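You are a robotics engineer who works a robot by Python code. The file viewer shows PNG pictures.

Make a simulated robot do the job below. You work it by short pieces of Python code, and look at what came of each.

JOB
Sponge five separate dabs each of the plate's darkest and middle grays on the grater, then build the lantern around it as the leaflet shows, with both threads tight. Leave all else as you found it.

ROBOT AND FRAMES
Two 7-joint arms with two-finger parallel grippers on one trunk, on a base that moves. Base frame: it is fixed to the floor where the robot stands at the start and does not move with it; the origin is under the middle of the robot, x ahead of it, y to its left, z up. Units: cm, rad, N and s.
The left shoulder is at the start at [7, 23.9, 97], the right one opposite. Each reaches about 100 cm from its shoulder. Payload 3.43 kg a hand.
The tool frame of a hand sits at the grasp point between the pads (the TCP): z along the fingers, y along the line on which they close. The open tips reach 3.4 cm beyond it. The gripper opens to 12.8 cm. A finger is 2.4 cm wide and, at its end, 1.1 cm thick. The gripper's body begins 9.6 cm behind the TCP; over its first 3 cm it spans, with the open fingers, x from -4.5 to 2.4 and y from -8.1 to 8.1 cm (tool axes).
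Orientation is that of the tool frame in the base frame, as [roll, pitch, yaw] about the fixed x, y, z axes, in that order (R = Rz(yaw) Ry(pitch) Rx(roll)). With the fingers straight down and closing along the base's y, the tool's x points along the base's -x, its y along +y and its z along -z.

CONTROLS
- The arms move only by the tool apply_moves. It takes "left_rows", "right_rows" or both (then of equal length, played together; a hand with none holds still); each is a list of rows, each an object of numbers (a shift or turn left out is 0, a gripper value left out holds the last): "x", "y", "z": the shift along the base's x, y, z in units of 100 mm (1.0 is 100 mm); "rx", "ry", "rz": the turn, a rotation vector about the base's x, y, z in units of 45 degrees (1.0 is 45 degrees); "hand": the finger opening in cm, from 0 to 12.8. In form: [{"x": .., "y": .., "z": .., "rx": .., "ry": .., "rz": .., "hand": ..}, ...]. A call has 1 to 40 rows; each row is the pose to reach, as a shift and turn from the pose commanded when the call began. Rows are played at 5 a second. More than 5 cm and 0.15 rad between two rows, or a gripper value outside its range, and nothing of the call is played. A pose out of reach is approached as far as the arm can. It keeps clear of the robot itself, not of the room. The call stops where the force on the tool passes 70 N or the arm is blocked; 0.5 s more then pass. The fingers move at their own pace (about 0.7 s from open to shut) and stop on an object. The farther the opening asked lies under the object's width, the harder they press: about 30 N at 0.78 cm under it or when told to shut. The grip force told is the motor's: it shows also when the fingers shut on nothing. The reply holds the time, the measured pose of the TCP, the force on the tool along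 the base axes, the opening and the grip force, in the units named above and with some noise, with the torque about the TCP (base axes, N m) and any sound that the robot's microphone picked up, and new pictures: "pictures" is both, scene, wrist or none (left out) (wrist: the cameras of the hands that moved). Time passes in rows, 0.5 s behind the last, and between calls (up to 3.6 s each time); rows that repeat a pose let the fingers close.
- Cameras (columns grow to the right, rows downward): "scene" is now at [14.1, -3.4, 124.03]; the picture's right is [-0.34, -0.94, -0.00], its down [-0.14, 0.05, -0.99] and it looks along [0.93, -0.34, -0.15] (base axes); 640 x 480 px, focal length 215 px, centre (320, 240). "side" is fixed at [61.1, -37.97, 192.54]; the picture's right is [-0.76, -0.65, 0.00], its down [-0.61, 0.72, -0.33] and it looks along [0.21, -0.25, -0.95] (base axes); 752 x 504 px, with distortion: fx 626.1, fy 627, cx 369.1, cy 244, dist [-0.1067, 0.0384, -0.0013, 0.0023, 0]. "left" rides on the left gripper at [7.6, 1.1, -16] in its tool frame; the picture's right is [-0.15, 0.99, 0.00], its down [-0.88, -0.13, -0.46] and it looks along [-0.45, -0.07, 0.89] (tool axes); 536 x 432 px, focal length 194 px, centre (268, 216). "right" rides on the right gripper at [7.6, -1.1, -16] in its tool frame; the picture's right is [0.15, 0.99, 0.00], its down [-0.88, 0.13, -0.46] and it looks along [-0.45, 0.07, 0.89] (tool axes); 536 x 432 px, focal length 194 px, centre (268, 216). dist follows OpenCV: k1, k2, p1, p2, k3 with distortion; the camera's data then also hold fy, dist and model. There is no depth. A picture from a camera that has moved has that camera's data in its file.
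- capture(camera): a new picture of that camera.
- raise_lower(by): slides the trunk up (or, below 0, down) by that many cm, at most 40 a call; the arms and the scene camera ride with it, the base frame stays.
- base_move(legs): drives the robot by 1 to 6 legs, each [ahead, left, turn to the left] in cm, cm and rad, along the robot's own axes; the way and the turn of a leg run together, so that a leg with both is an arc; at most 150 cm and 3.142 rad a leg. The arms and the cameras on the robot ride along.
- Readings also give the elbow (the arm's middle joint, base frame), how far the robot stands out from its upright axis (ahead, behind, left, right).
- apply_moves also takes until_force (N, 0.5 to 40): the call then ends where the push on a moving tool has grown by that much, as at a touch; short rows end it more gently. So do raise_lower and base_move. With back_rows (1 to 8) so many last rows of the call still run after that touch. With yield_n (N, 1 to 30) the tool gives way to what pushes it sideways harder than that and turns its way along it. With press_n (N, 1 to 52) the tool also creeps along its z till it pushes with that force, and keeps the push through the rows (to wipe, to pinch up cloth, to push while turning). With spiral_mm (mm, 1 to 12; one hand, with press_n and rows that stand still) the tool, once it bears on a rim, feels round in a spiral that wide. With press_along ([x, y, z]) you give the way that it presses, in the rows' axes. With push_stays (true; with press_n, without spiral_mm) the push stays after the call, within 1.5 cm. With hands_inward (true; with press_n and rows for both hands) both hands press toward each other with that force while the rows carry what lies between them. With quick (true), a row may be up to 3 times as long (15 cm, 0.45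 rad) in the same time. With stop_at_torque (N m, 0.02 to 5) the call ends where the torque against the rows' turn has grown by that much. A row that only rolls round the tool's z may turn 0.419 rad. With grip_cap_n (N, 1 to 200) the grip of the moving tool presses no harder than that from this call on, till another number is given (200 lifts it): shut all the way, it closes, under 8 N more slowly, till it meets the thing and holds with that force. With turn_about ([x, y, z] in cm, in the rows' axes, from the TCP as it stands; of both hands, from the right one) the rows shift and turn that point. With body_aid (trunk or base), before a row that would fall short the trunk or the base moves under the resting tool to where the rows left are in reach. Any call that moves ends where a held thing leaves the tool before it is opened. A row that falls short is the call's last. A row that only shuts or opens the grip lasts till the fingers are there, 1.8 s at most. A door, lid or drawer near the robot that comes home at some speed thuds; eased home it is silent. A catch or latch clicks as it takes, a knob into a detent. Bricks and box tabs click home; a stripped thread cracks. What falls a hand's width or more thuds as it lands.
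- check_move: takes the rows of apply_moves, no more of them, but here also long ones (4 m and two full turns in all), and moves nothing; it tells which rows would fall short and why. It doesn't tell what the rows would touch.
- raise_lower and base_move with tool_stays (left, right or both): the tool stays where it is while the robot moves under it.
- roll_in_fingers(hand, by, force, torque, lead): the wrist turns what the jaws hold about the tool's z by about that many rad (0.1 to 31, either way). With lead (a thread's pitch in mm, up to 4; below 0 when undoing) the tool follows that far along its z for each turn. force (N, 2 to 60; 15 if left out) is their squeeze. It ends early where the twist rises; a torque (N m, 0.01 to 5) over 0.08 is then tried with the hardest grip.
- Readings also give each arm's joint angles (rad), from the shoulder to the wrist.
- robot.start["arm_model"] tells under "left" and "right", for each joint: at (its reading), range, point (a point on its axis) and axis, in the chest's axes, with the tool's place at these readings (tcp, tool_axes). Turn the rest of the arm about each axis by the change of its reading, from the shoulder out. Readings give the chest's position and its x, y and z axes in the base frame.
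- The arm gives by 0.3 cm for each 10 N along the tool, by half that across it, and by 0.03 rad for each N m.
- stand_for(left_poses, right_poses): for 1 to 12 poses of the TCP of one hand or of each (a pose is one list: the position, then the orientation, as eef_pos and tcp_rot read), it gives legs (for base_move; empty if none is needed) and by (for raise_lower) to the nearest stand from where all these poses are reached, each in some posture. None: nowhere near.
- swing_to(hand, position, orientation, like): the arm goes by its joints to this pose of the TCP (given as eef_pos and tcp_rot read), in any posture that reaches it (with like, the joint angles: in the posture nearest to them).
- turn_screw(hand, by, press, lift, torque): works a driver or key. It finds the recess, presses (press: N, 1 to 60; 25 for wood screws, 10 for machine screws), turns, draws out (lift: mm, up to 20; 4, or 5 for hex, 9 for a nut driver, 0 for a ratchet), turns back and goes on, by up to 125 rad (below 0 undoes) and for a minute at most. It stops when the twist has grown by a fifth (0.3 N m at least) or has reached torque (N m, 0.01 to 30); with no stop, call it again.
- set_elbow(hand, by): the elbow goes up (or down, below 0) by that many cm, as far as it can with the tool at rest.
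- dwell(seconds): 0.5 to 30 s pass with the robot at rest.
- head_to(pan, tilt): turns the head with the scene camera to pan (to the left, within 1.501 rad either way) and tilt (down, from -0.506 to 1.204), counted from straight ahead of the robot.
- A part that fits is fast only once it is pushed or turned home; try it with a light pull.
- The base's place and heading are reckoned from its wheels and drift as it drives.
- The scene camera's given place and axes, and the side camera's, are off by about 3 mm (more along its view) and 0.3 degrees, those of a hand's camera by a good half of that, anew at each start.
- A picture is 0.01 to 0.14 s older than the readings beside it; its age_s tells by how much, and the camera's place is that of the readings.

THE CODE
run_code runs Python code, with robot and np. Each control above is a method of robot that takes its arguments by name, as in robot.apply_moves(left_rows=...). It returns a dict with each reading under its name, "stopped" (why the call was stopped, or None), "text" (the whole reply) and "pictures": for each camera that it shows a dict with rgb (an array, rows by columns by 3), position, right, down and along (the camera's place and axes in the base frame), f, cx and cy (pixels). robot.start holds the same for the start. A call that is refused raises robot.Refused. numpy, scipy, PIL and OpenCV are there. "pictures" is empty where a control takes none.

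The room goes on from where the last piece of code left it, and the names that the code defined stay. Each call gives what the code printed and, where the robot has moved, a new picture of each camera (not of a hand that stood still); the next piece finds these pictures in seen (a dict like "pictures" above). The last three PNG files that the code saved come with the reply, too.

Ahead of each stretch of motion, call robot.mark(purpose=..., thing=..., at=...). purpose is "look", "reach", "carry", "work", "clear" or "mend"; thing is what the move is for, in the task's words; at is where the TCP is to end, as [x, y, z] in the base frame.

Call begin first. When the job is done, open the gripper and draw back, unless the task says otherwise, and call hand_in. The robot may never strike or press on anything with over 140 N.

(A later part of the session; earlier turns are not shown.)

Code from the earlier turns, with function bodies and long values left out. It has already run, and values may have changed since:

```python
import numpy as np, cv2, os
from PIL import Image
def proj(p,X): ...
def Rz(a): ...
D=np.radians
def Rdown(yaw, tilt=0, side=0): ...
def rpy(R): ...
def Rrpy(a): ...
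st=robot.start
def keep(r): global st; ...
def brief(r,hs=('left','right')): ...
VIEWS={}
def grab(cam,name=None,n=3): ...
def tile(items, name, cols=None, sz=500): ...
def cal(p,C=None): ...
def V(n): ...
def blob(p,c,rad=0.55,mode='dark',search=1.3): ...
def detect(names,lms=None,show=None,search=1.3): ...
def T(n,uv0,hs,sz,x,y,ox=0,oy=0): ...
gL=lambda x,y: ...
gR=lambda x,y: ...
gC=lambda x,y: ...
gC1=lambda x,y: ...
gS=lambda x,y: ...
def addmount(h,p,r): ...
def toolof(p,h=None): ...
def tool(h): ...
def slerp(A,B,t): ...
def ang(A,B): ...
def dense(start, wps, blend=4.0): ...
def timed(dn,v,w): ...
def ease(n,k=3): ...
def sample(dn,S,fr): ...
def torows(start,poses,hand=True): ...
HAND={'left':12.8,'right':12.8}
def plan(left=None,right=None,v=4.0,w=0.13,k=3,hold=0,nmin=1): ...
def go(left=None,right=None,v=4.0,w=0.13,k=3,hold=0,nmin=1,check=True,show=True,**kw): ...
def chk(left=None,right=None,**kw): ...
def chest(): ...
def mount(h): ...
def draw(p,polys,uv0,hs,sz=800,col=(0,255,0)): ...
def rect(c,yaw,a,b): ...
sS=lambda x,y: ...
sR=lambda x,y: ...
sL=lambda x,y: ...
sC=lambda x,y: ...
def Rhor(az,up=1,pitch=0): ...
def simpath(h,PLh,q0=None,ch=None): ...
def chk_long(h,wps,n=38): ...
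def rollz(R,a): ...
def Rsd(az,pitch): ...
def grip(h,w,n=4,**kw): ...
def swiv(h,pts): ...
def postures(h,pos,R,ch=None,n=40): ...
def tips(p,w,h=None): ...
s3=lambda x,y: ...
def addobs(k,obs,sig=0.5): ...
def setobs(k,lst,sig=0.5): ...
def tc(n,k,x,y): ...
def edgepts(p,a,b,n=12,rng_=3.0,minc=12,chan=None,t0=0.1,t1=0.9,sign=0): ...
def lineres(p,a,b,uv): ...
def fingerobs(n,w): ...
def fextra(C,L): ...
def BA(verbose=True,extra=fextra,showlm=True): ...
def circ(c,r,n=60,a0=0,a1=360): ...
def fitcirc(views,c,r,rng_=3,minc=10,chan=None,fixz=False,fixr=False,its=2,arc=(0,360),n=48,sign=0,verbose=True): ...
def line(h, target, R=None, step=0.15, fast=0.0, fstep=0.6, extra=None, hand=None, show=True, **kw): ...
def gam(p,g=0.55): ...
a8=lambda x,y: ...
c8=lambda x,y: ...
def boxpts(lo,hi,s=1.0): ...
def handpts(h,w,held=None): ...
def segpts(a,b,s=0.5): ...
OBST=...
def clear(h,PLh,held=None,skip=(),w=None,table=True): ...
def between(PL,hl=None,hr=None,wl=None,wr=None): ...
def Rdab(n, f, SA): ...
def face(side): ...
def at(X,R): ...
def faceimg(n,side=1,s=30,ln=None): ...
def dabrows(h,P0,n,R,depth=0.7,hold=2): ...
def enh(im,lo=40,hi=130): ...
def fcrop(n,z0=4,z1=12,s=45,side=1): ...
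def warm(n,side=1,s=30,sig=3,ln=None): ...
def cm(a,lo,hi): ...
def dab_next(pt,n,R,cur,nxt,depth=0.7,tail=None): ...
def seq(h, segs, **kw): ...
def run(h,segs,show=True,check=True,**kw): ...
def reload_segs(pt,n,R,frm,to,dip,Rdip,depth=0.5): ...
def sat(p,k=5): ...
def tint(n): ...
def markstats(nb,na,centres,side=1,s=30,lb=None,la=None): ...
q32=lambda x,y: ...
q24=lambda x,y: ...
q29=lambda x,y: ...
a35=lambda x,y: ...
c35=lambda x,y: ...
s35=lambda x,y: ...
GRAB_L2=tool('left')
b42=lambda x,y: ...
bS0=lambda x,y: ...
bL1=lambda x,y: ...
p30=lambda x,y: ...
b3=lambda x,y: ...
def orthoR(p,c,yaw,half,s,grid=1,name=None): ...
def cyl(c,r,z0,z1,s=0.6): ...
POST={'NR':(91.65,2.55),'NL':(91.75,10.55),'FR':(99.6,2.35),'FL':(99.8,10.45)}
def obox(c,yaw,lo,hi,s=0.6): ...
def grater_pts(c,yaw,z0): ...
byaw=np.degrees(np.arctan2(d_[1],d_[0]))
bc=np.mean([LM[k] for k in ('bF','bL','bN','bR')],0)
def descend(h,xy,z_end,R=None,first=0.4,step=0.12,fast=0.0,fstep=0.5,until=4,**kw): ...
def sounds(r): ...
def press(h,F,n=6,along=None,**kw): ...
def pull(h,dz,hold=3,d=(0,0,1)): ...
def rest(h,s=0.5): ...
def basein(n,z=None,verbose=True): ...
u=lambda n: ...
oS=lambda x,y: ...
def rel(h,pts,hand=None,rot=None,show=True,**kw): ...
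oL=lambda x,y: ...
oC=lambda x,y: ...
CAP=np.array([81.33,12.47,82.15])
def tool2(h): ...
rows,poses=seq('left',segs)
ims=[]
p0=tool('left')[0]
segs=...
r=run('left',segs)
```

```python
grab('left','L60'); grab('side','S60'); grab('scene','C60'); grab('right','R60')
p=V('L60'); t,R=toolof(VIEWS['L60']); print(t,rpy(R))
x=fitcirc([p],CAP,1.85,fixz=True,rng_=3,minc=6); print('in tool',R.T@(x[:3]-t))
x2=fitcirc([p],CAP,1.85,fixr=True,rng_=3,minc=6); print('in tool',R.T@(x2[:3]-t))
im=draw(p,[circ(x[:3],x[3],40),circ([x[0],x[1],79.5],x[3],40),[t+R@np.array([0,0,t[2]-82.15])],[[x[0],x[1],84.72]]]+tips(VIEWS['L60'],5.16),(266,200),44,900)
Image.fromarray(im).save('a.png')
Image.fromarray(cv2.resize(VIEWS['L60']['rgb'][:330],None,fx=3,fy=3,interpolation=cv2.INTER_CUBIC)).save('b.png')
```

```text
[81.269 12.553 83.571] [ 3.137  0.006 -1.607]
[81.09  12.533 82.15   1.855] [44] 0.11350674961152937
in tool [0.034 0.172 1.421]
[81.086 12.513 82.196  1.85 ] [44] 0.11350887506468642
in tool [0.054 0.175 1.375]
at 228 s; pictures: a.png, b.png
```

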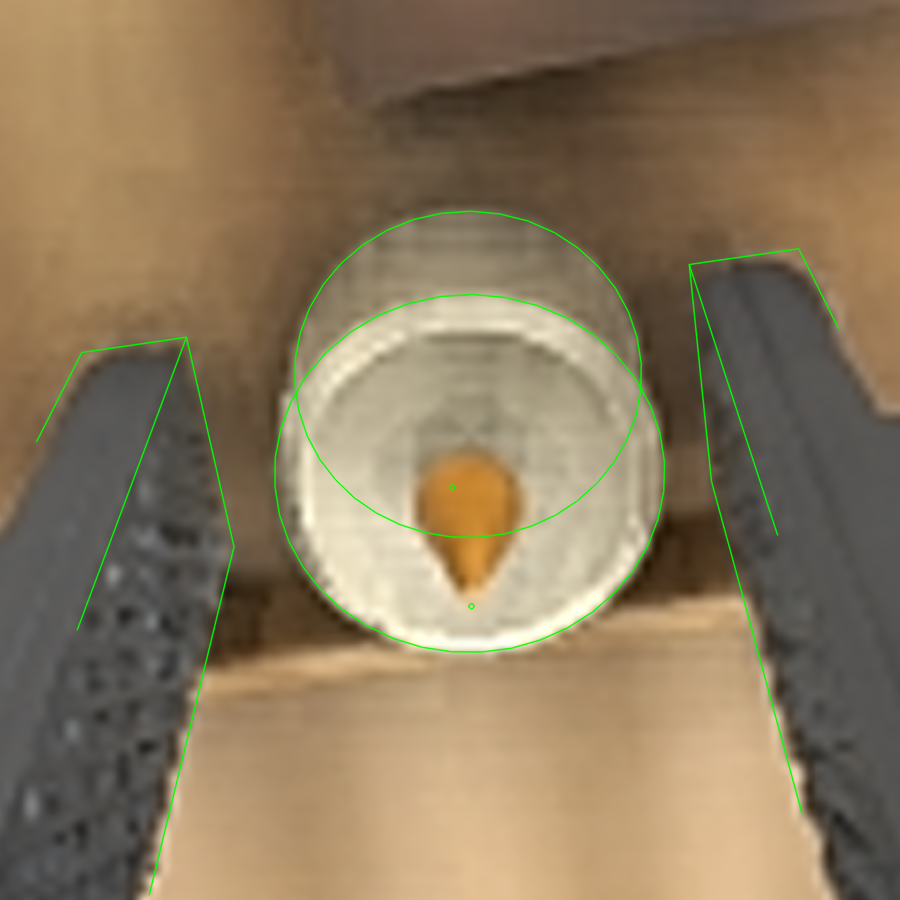

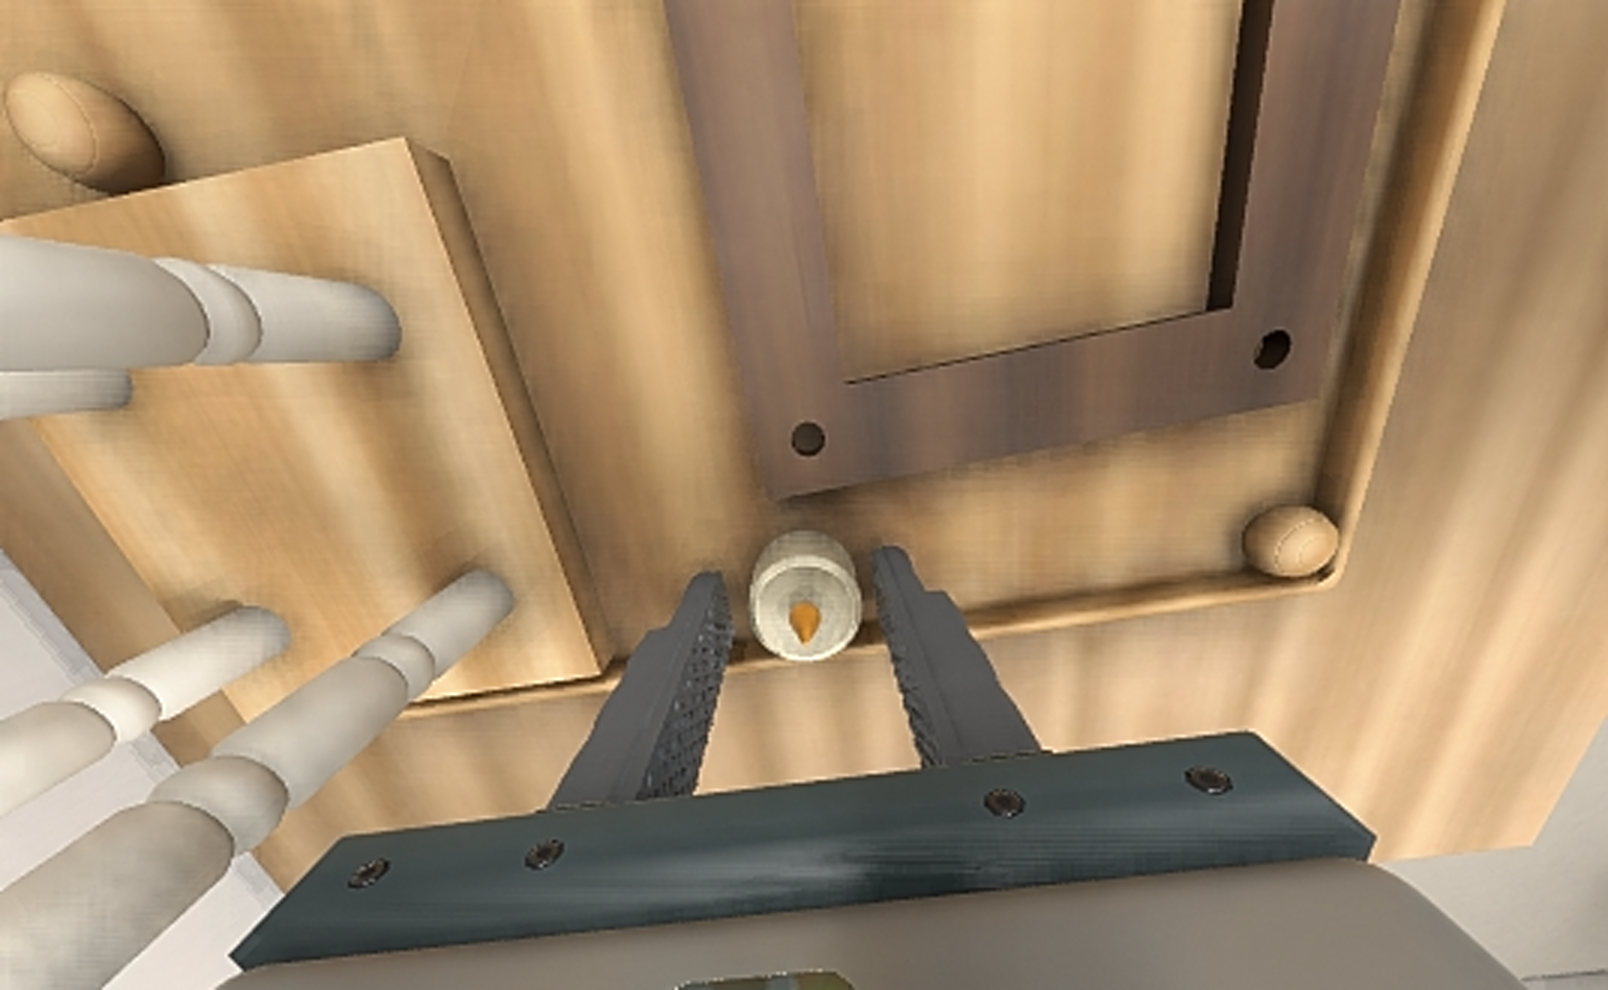

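```python
r=rel('left',[(-0.12,-0.02,0.05)]*5,hand=[4.4,4.0,0,0,0])
grab('left','L61'); p=V('L61'); t,R=toolof(VIEWS['L61'])
x=fitcirc([p],[t[0],t[1],82.15],1.85,fixz=True,rng_=3,minc=6); print('in tool',R.T@(x[:3]-t))
ex=Rz(D(byaw))@np.array([1.,0,0]); ey=Rz(D(byaw))@np.array([0,1.,0]); ez=np.array([0,0,1.])
RH=Rdown(byaw,58)
contact=np.array([bc[0],bc[1],82.5])-7.95*ex
HOLD=contact-RH@np.array([1.1,0,3.3]); print('HOLD',HOLD, RH[:,0])
heldc=np.vstack([circ([0,0,z],1.85,16) for z in (1.4,2.7,4.1)])
Lw=[((t[0]-0.1,t[1],88.5),None,None,1.5),((77,3,93),Rdown(95),None,4.0),((74.12,-46.5,94),Rdown(200),None,2.0),((74.12,-46.5,91.3),Rdown(200))]
Rw=[(HOLD+np.array([-0.3,-0.1,2.5]),RH,8.0,1.5),(HOLD+np.array([0,0,0.6]),RH,8.0)]
PL=chk(left=Lw,right=Rw,v=3.6)
print(clear('left',PL['left'],heldc,w=3.4)); print(clear('right',PL['right'])); print(between(PL,heldc,wl=3.4))
```

```text
rows 5 None | pos [81.22, 12.5, 83.61] [3.137, 0.005, -1.606] F [-0.3, -0.2, -0.1] M [0.02, -0.01, -0.01] w 3.54 g 29.7 []
[81.157 12.585 82.15   1.855] [39] 0.17267057757039686
in tool [-0.055 -0.004  1.467]
HOLD [ 64.716 -50.336  85.182] [-0.491 -0.2   -0.848]
21 every row is in reach
{'postNR': (4.1, 3), 'postNL': (1.5, 0), 'postFL': (9.5, 0), 'table': (1.5, 0), 'fenceNL': (5.0, 7), 'fenceFL': (9.6, 6), 'fenceNR': (5.9, 11), 'base': (4.8, 20), 'candle': (1.7, 20)}
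{'rods': (7.1, 0), 'welcome': (4.4, 20), 'base': (0.6, 20), 'table': (3.8, 20), 'candle': (5.2, 20)}
(6.2, 20)
at 230 s; pictures: scene, left, side
```

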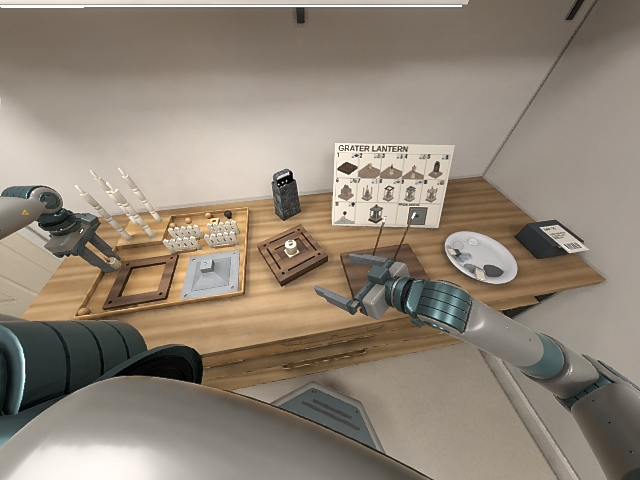

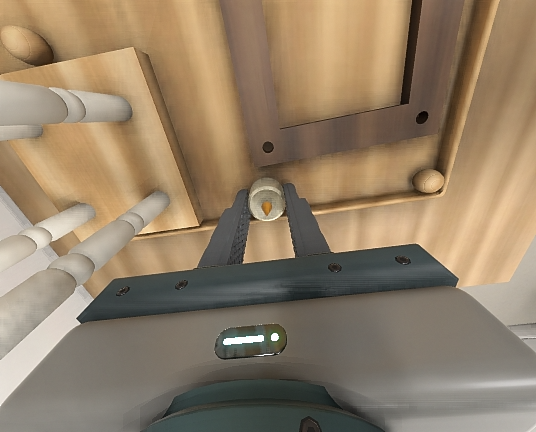

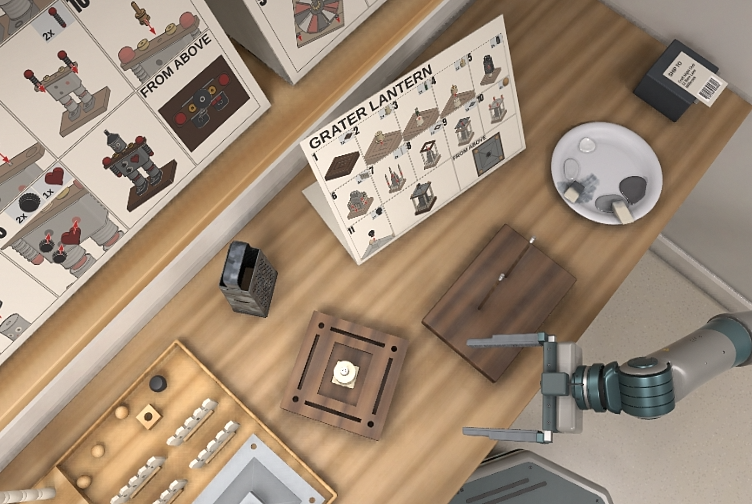

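```python
rc=np.array([71.66,-19.98])
for z in (83,84,85,86,87,88): print(z,np.round(proj(V('L57'),[rc[0],rc[1],z]),1),end='; ')
tile([(V('L57'),(485,150),35)],'a.png',1,700)
OBST['roof']=np.vstack([boxpts([63,-28.7,79.5],[80.4,-11.3,80],1.0),boxpts([70,-21.7,80],[73.3,-18.3,87.5],0.8)])
Lw=[((t[0]-0.1,t[1],88.5),None,None,1.5),((77,3,94.5),Rdown(95),None,4.0),((74.12,-46.5,94.5),Rdown(200),None,2.0),((74.12,-46.5,91.3),Rdown(200))]
PL=chk(left=Lw,right=Rw,v=3.6); print(clear('left',PL['left'],heldc,w=3.4))
robot.mark(purpose='carry',thing='flame cap',at=[74.12,-46.5,91.3])
r=go(left=Lw,right=Rw,v=3.6,hold=1)
```

```text
83 [472.2 147. ]; 84 [479.9 148.2]; 85 [488.2 149.5]; 86 [497.2 151. ]; 87 [506.9 152.5]; 88 [517.5 154.2]; 22 every row is in reach
{'postNR': (4.1, 3), 'postNL': (1.5, 0), 'postFL': (9.5, 0), 'table': (1.5, 0), 'fenceNL': (6.0, 7), 'roof': (2.9, 12), 'fenceNR': (6.6, 11), 'base': (4.8, 21), 'candle': (1.7, 21)}
rows 23
t 234.7 stopped: None
  left [ 74.12 -46.47  91.29] [-3.133  0.     0.35 ] F [0.8, -0.6, -0.9] M [-0.03, -0.02, -0.03] w 3.54 g 30.3 
     q [1.789, 0.894, -1.99, 2.046, -1.56, 1.297, 2.033] elb [74.23, -14.2, 124.31]
  right [ 64.39 -50.25  85.85] [-3.132  1.012 -2.747] F [0.6, 0.7, 0.1] M [-0.01, -0.03, -0.01] w 8.07 g 0.0 
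     q [0.632, 0.168, -1.269, 2.112, 0.162, -1.192, 0.604] elb [27.37, -83.25, 85.72]
  extra {"left joints allow a turn about the tool's z of": [4.887, -0.873], "right joints allow a turn about the tool's z of": [1.396, -5.585]}
at 235 s; pictures: scene, right, left, side, a.png
```

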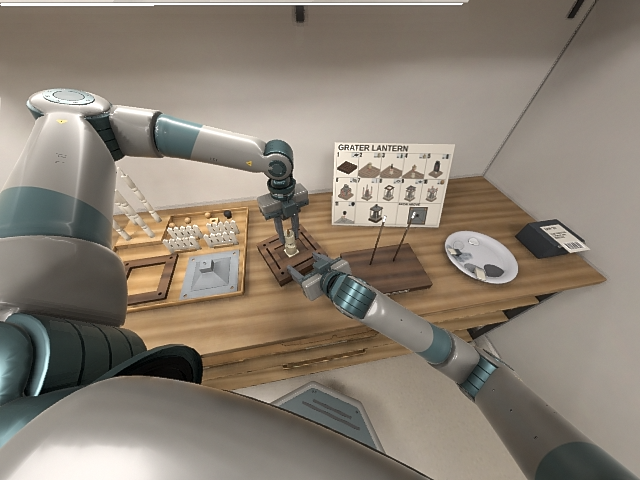

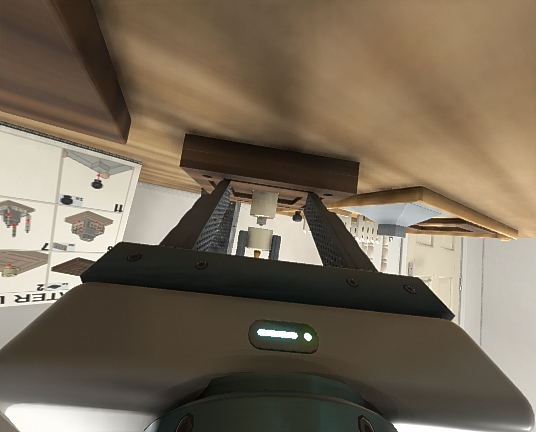

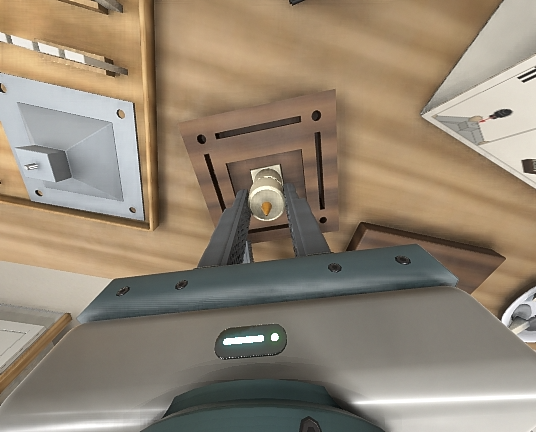

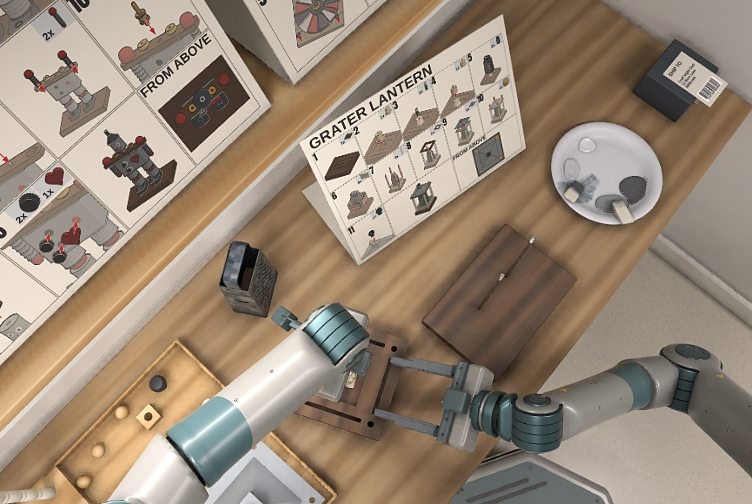

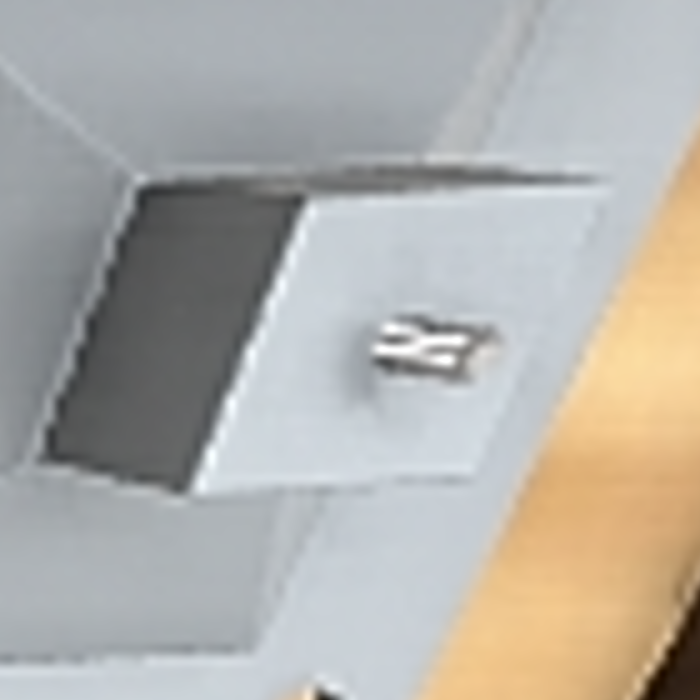

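```python
robot.mark(purpose='work',thing='base',at=[64.6,-50.3,85.1])
r=rel('right',[(0.2,0.0,z) for z in (-0.3,-0.5,-0.7,-0.9,-1.1,-1.3)],until_force=4)
if r['stopped']:
    r=press('right',15,n=4,along=(0,0,-1),push_stays=True); print(r['right_eef_pos'])
```

```text
rows 6 stopped in row 4 (right hand): the force | pos [64.62, -50.3, 85.39] [-3.137, 1.015, -2.751] F [0.2, 0.3, 1.3] M [0.04, -0.02, 0.0] w 8.07 g 0.1 []
press 15 None F [-0.3, -0.6, 16.2] [-0.04, -0.3, 11.75] M [0.11, -0.39, 0.0] moved [-0.087  0.079  0.019] tool [ 64.832 -50.195  85.351] w 8.07 []
[64.71, -50.25, 85.39]
at 237 s; pictures: scene, right, side
```

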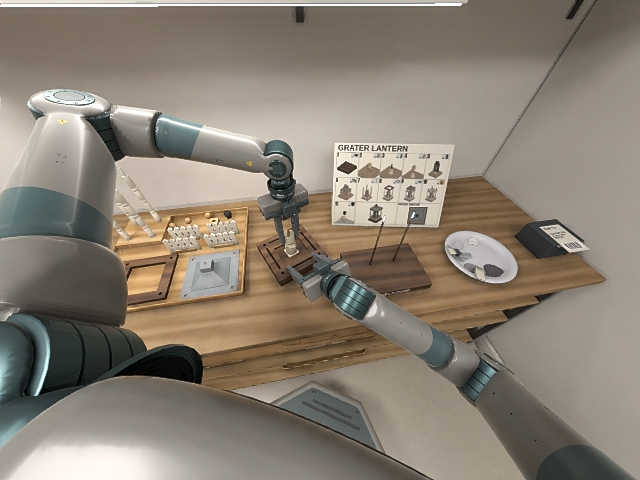

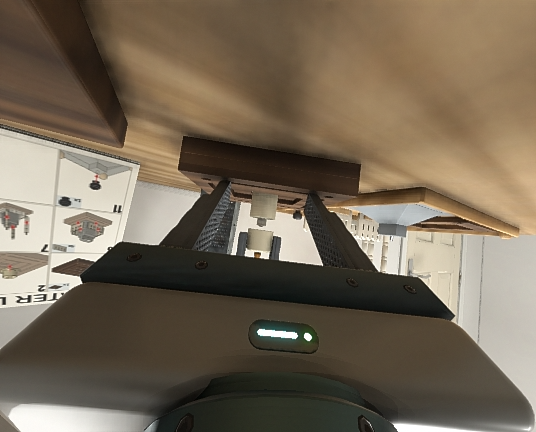

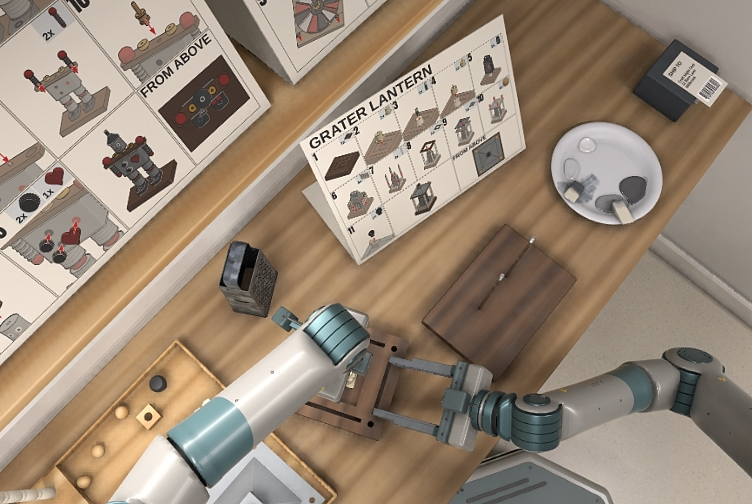

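```python
grab('left','L62'); grab('right','R62'); grab('side','S62'); grab('scene','C62')
p=V('L62'); t,R=toolof(VIEWS['L62']); print(t,rpy(R))
b=basein('L62')
xc=fitcirc([p],t+R@np.array([0,0,1.45]),1.85,fixz=True,rng_=3,minc=6); print('cap in tool',R.T@(xc[:3]-t))
capb=xc[:3]+R@np.array([0,0,2.65]); print('cap bottom',capb)
bb=b[0] if b else bc[:2]
im=draw(p,[circ(xc[:3],xc[3],40),circ(capb,1.85,40,90,270)+0,circ([bb[0],bb[1],85.5],1.84,40,-90,90),circ([bb[0],bb[1],81.7],1.84,40,-90,90)],(266,192),32,750)
q=V('R62'); u0=proj(q,[74.1,-46.5,86.5])
im2=draw(q,[circ([bb[0],bb[1],85.5],1.84,40),circ(capb,1.85,40)],u0,32,750)[::-1,::-1]
Image.fromarray(np.hstack([im,im2])).save('a.png')
Image.fromarray(np.hstack([tile([(p,(266,192),32)],None,1,750),tile([(q,u0,32)],None,1,750)[::-1,::-1]])).save('b.png')
```

```text
[ 74.166 -46.457  91.21 ] [-3.133 -0.     0.35 ]
L62 base [ 73.951 -46.546] yaw 22.06 n 3 scale 0.9993
[ 74.137 -46.427  89.76    1.861] [47] 0.17294084135746432
cap in tool [-0.017 -0.025  1.45 ]
cap bottom [ 74.129 -46.404  87.11 ]
at 237 s; pictures: a.png, b.png
```

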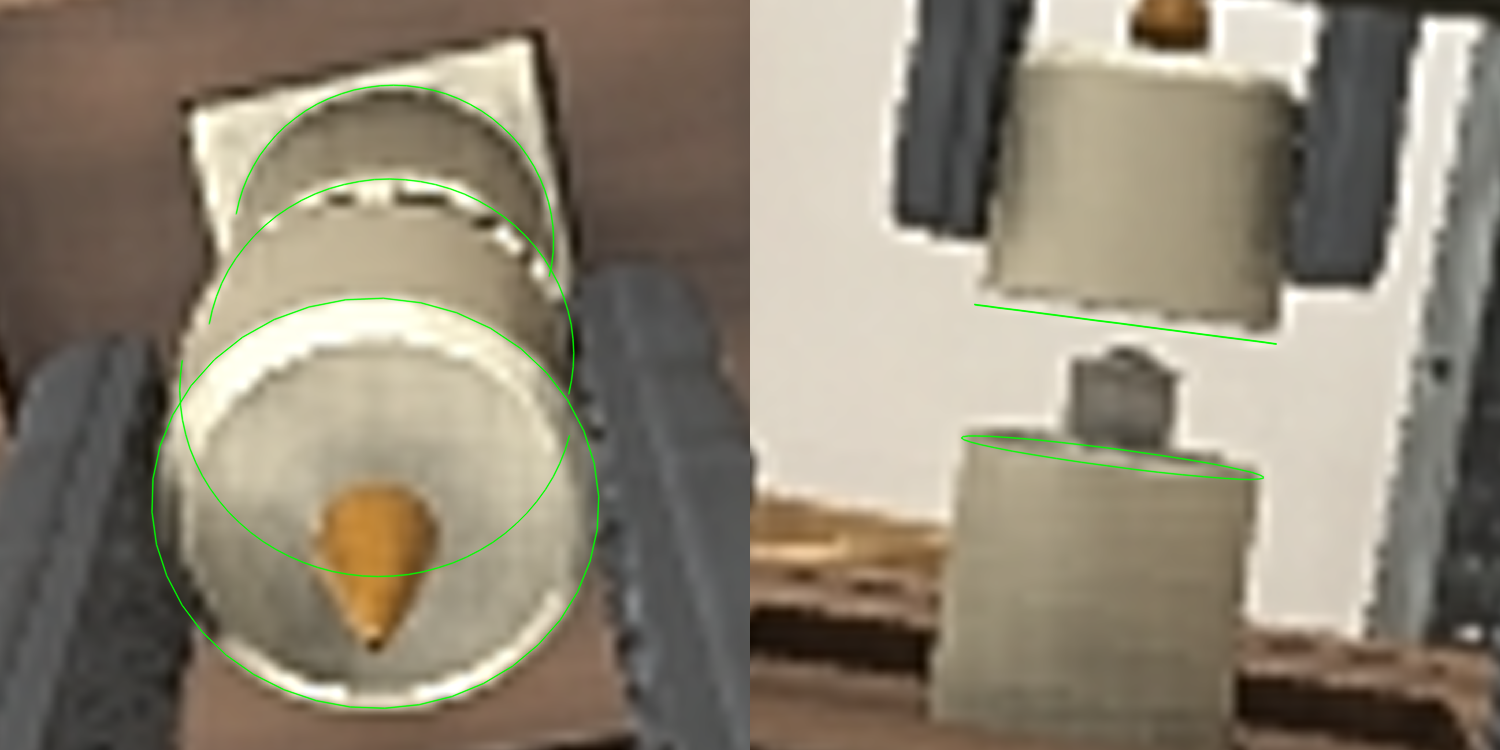

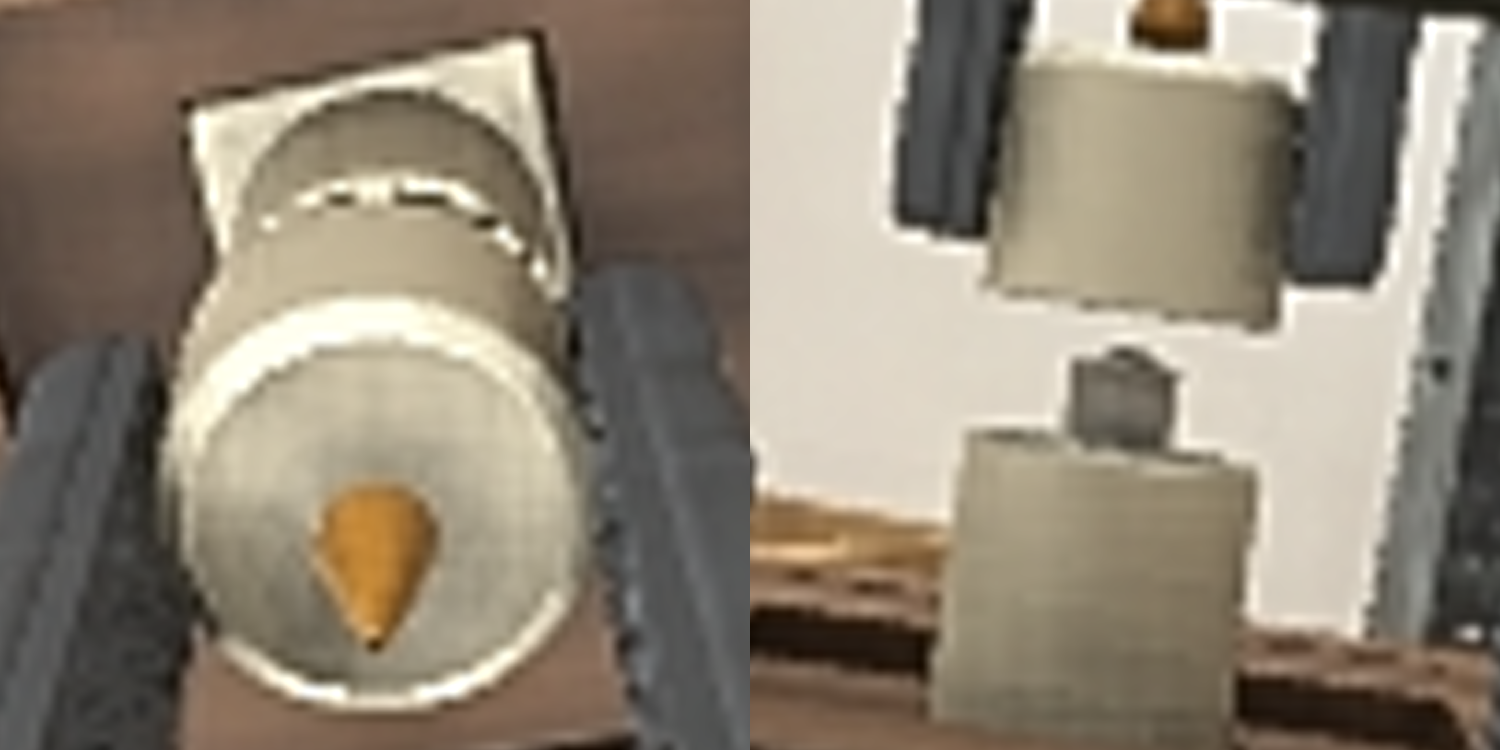

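```python
def upright(h):
    R=Rrpy(np.array(st[h+'_tcp_rot'])) ; R2=tool(h)[1]; z=(R[:,2]+R2[:,2])/2
    return np.cross(z,[0,0,-1.])
rv=upright('left'); print(rv)
robot.mark(purpose='carry',thing='flame cap',at=[73.95,-46.55,90])
d=-0.21*ex-0.01*ey
zs=[-0.1,-0.25,-0.4]+list(-0.4-0.12*np.arange(1,14))
r=rel('left',[(d[0],d[1],z) for z in zs],rot=rv*0.8,until_force=3)
grab('right','R63'); grab('left','L63'); print(tool('left')[0], r['right_wrist_force'])
q=V('R63')
Image.fromarray(np.hstack([tile([(V('L63'),(266,192),32)],None,1,750),tile([(q,u0,32)],None,1,750)[::-1,::-1]])).save('b.png')
```

```text
[-0.009 -0.002 -0.   ]
rows 16 stopped in row 13 (left hand): the force | pos [73.85, -46.54, 90.05] [3.141, 0.005, 0.349] F [0.4, -0.8, -0.5] M [-0.1, 0.02, -0.02] w 3.54 g 30.1 []
[ 74.012 -46.584  89.996] [-0.2, 0.4, 14.3]
at 240 s; pictures: scene, left, side, b.png
```

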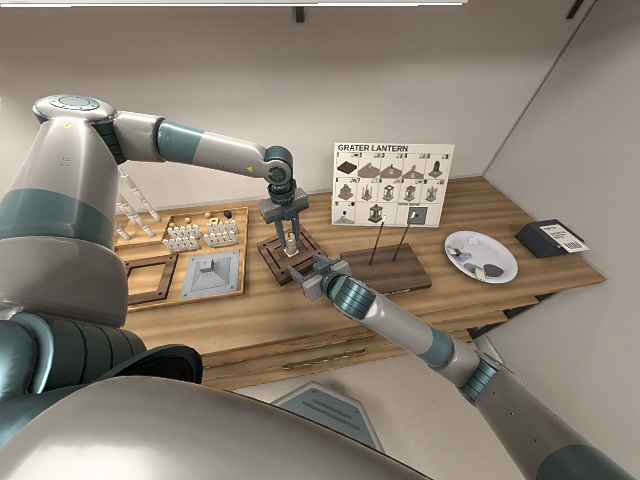

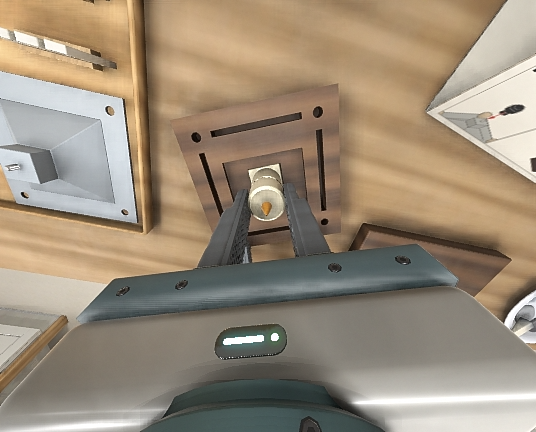

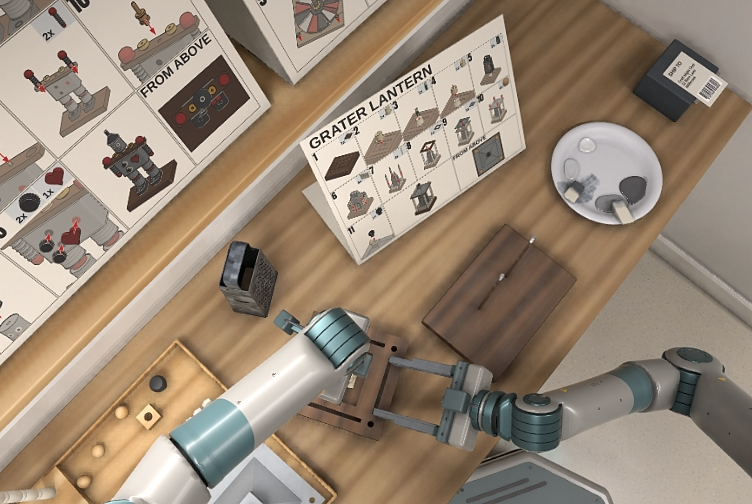

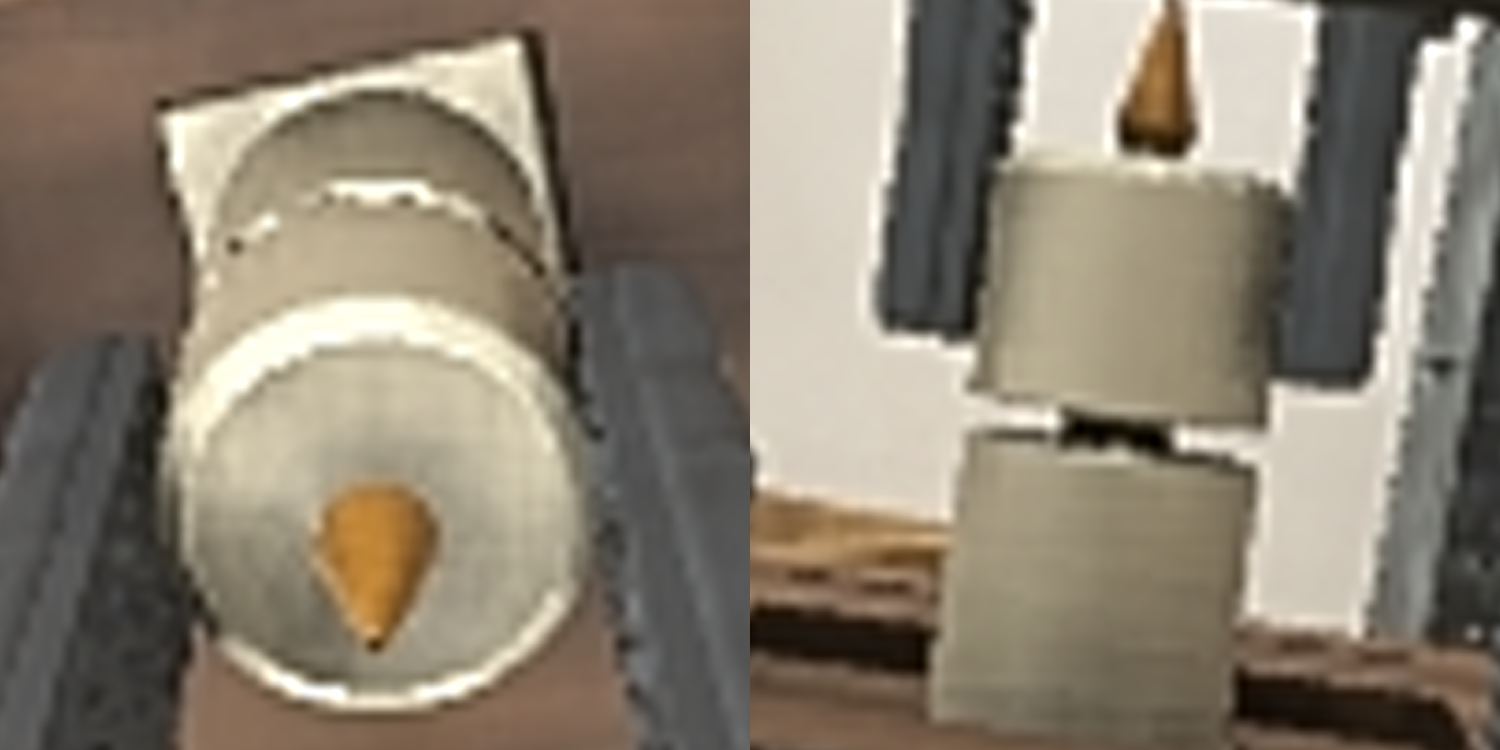

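```python
robot.mark(purpose='work',thing='flame cap',at=[73.95,-46.55,89.7])
angs=np.r_[0.0,0.1,0.3,0.3+0.27*np.arange(1,17),4.72]
rows=[dict(rz=float(-a/(np.pi/4))) for a in angs]
print(robot.check_move(left_rows=rows)['text'])
r=keep(robot.apply_moves(left_rows=rows,press_n=4,stop_at_torque=0.15)); brief(r)
grab('right','R64'); grab('left','L64'); print(tool('left')[0])
Image.fromarray(np.hstack([tile([(V('L64'),(266,192),32)],None,1,750),tile([(V('R64'),u0,32)],None,1,750)[::-1,::-1]])).save('b.png')
```

```text
every row is in reach
t 244.8 stopped: None
  left [ 74.06 -46.58  89.81] [3.138 0.001 1.909] F [1.3, -0.8, 3.3] M [-0.06, -0.07, 0.04] w 3.54 g 30.1 
     q [1.66, 0.913, -1.857, 2.046, -1.63, 1.353, -2.681] elb [74.45, -13.65, 121.03]
  right [ 64.7  -50.28  85.39] [ 3.14   1.034 -2.753] F [1.0, -0.4, 14.9] M [0.18, -0.28, 0.02] w 8.07 g 0.0 
     q [0.614, 0.173, -1.267, 2.094, 0.147, -1.147, 0.6] elb [27.0, -83.1, 85.49]
  extra {"left joints allow a turn about the tool's z of": [0.175, -5.585], 'right_still pressing with': 15}
[ 74.04  -46.693  89.832]
at 245 s; pictures: scene, left, side, b.png
```

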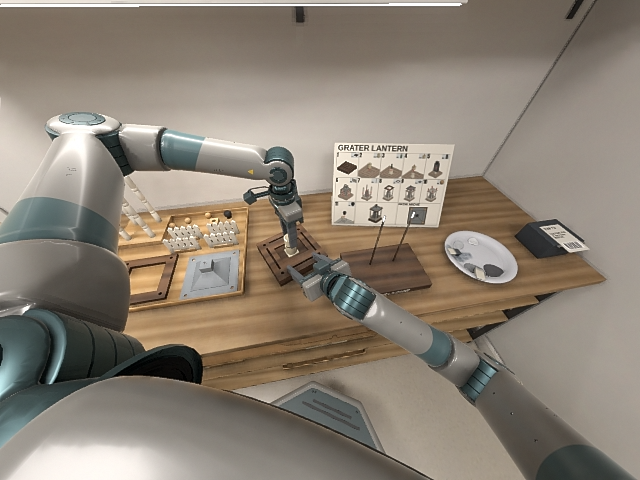

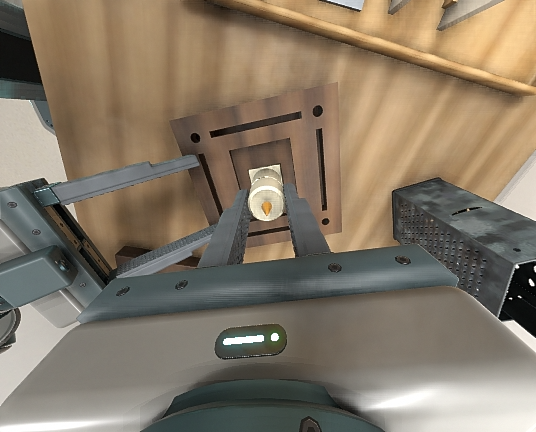

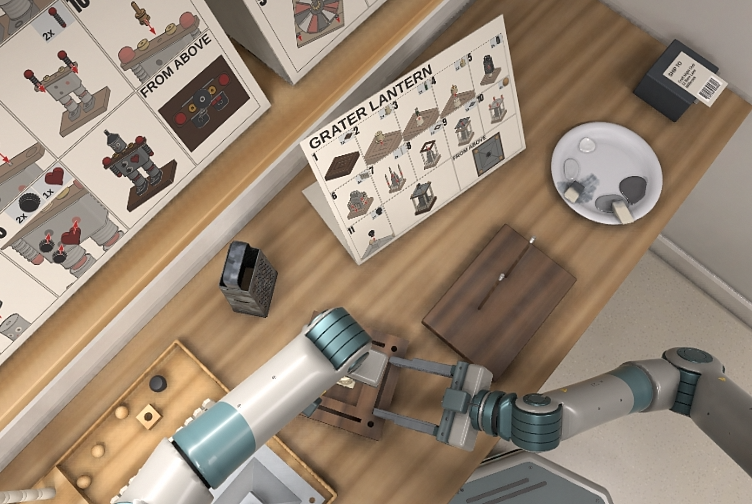

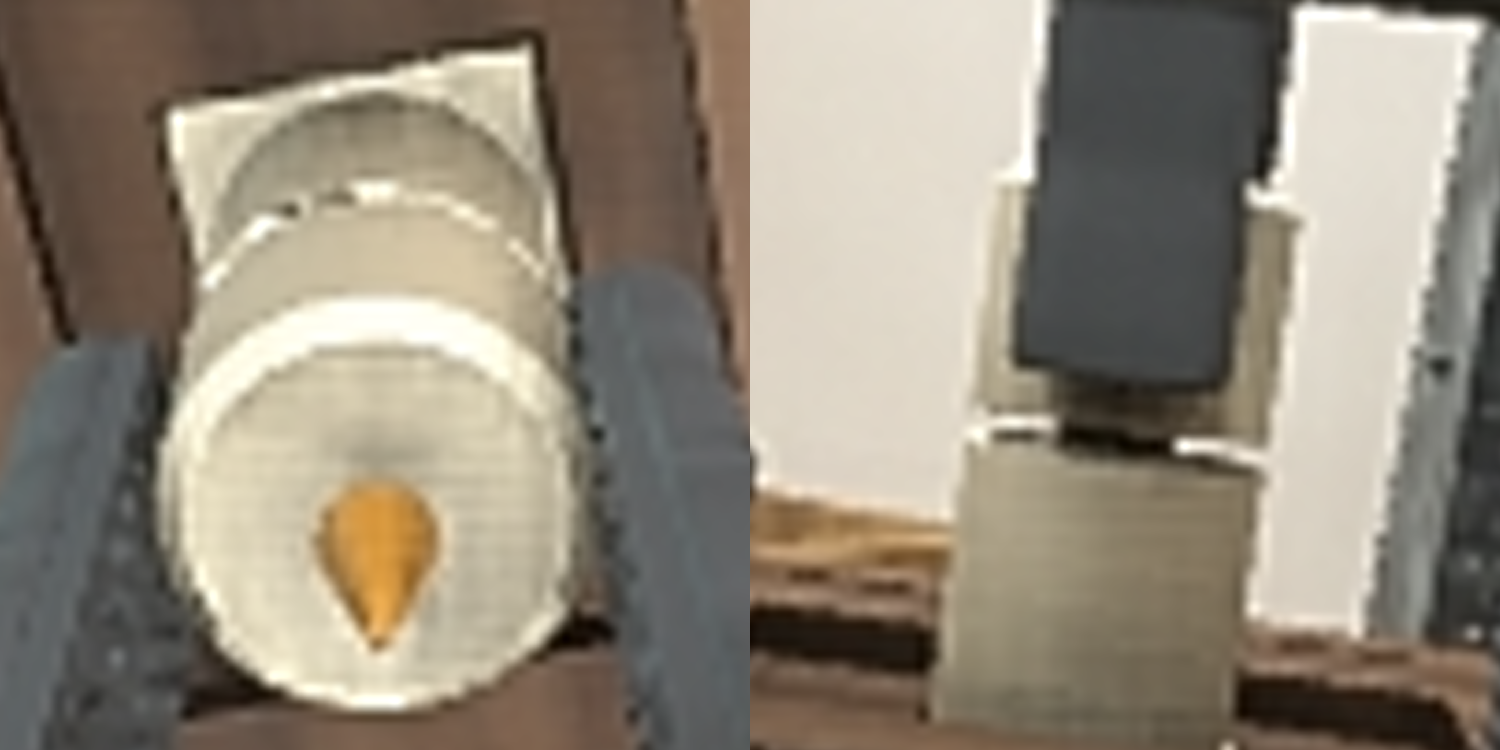

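```python
r=keep(robot.roll_in_fingers(hand='left',by=9.0,force=20,torque=0.3,lead=2.7)); print(r['text'])
grab('right','R65'); grab('left','L65'); print(tool('left')[0])
Image.fromarray(np.hstack([tile([(V('L65'),(266,192),32)],None,1,750),tile([(V('R65'),u0,32)],None,1,750)[::-1,::-1]])).save('b.png')
```

```text
clock: 287.2
left_eef_pos: [74.05, -46.55, 89.72]
left_tcp_rot: [3.135, 0.004, -2.16]
left_wrist_force: [0.0, 0.1, 1.0]
left_mean force: [-0.25, -0.1, -0.21]
left_moment: [-0.02, 0.01, 0.02]
left_width: 5.46
left_grip_force: 0.1
left_joint angles: [1.244, 0.913, -1.307, 2.04, -1.745, 1.669, -0.508]
left_elbow: [73.44, -12.88, 110.99]
right_eef_pos: [64.71, -50.27, 85.39]
right_tcp_rot: [3.14, 1.032, -2.753]
right_wrist_force: [-0.9, -0.2, 13.6]
right_mean force: [0.04, 0.42, 14.82]
right_still pressing with: 15
right_moment: [0.14, -0.32, 0.01]
right_width: 8.07
right_grip_force: 0.0
right_joint angles: [0.614, 0.173, -1.265, 2.094, 0.147, -1.147, 0.6]
right_elbow: [27.0, -83.1, 85.49]
trunk travel left (down, up): [-67.4, 26.6]
robot x, y, heading: [14.28, -41.73, -0.559]
stands out: [59.5, 29.9, 63.7, 36.0]
chest position: [14.76, -42.07, 119.43]
chest axes: [[0.8468, -0.5318, -0.0024], [0.5318, 0.8468, -0.0009], [0.0025, -0.0005, 1.0]]
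head pan, tilt: [0.353, 0.85]
fingers rolled: 7.767
strokes: 5
stopped: the twist at the wrist rose to the torque asked for
[ 73.927 -46.611  89.749]
at 287 s; pictures: scene, left, side, b.png
```

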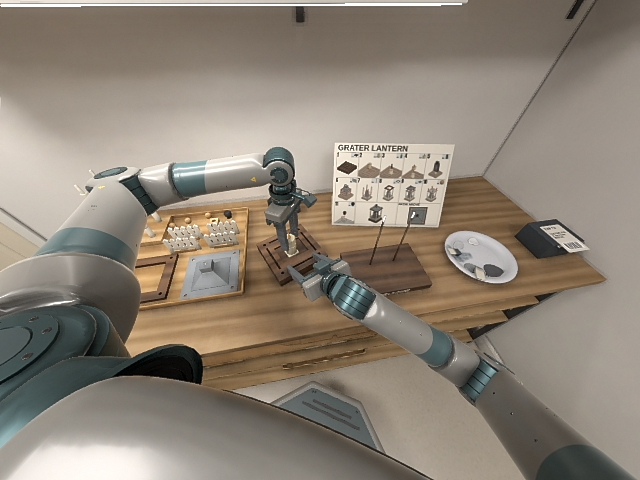

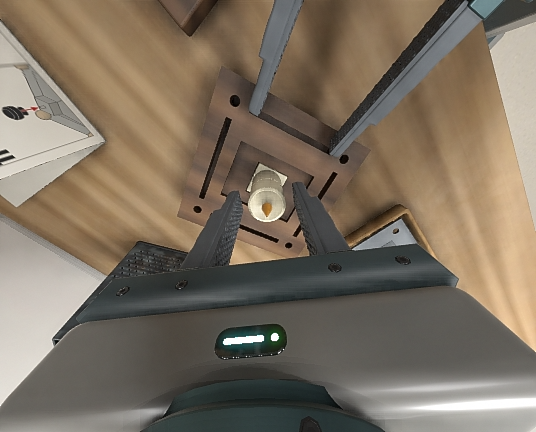

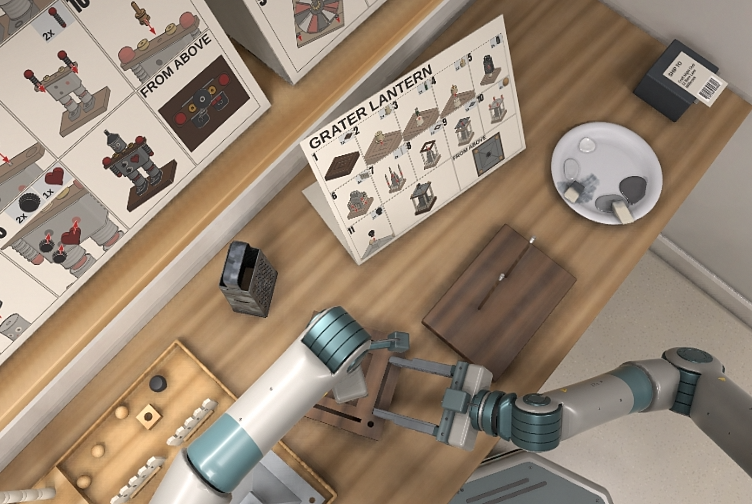

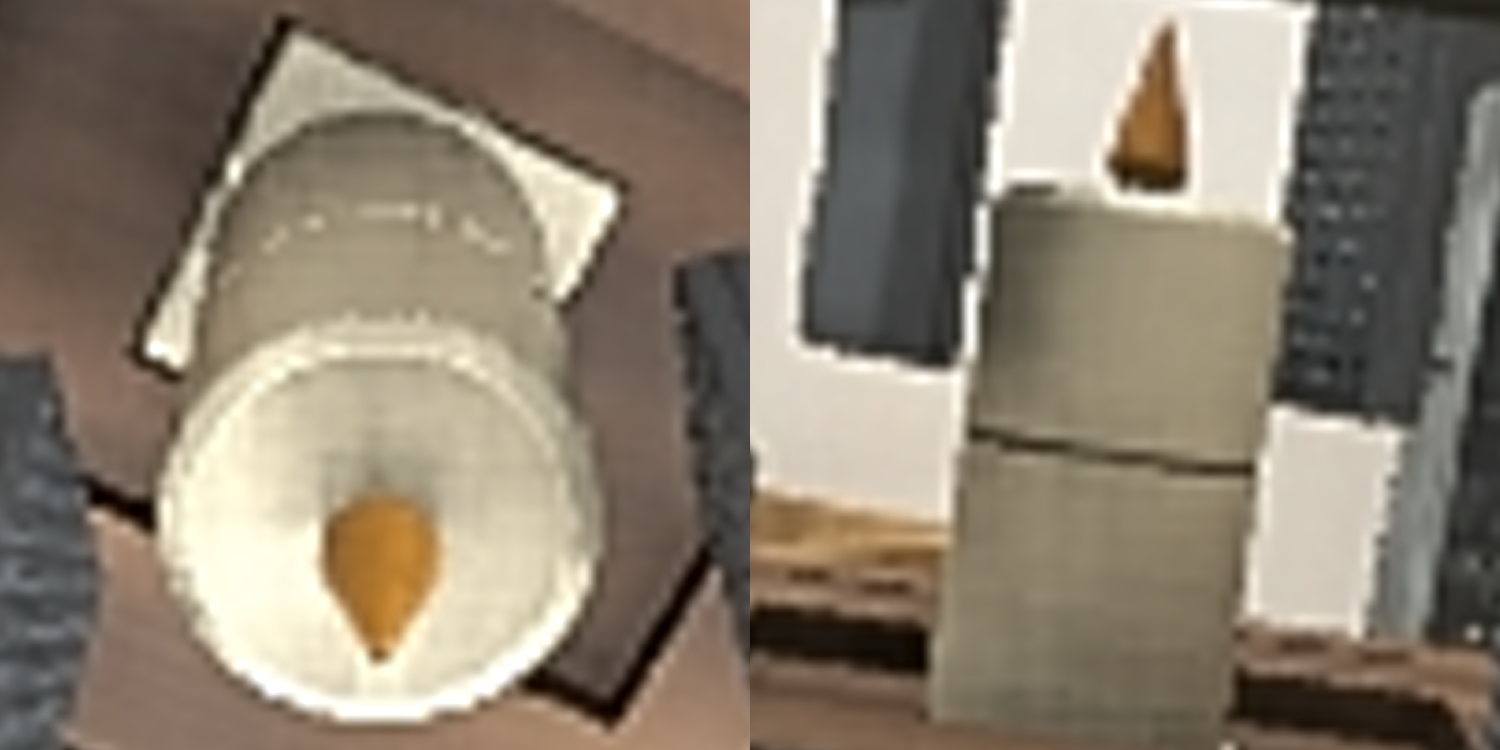

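```python
HAND['left']=5.46
OBST['candle']=np.vstack([cyl([74.05,-46.52],1.85,81.7,88.3),cyl([74.05,-46.52],0.5,88.3,90.9)])
print(GRAB_L2)
g=V('S62'); 
Rg=Rdown(29.3); GP=np.array([97.38,-47.62,90.45])
tl=tool('left')[0]; tr=tool('right')[0]
Lw=[((tl[0],tl[1],96),None,5.46,1.5),((82,-47,104),Rdown(42),9.0,5.0),((GP[0],GP[1],104),Rg,10.8,2.5),(GP,Rg,10.8)]
PARK=(np.array([46,-76,98.]),Rdown(48,62))
Rw=[(tr+np.array([-0.5,-0.2,4]),None,None,2.0),((52,-60,94),Rdown(32,60),10,5.0),(PARK[0],PARK[1],12.8)]
PL=chk(left=Lw,right=Rw,v=3.6)
print(clear('left',PL['left'])); print(clear('right',PL['right'])); print(between(PL))
im=draw(V('S62'),[grater_pts.__doc__ and [] or rect([97.45,-47.55,79.2],29.3,6.2,8.85)] if False else [[[97.45,-47.55,79.2]],[[97.45,-47.55,98.4]]],proj(V('S62'),[97.45,-47.55,88]),50,600)
Image.fromarray(im).save('a.png')
```

```text
(array([ 97.379, -47.617,  90.466]), array([[-0.873, -0.488,  0.001],
       [-0.488,  0.873, -0.003],
       [ 0.001, -0.003, -1.   ]]))
15 right hand would fall short: row 9 (row 9: joint 4 at its end (1 is at the shoulder); short by 1.0 cm and 0.017 rad; another posture of the arm reaches the last pose; with body_aid the robot looks for a place from which the rows are in reach)
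{'base': (5.1, 0), 'candle': (0.8, 0), 'table': (7.8, 14), 'shelf': (4.0, 7), 'grater': (1.2, 13), 'wall': (2.7, 14)}
{'welcome': (4.5, 0), 'base': (1.1, 0), 'candle': (5.8, 0), 'table': (4.3, 0), 'rods': (6.8, 9)}
(4.1, 0)
at 287 s; pictures: scene, side, a.png
```

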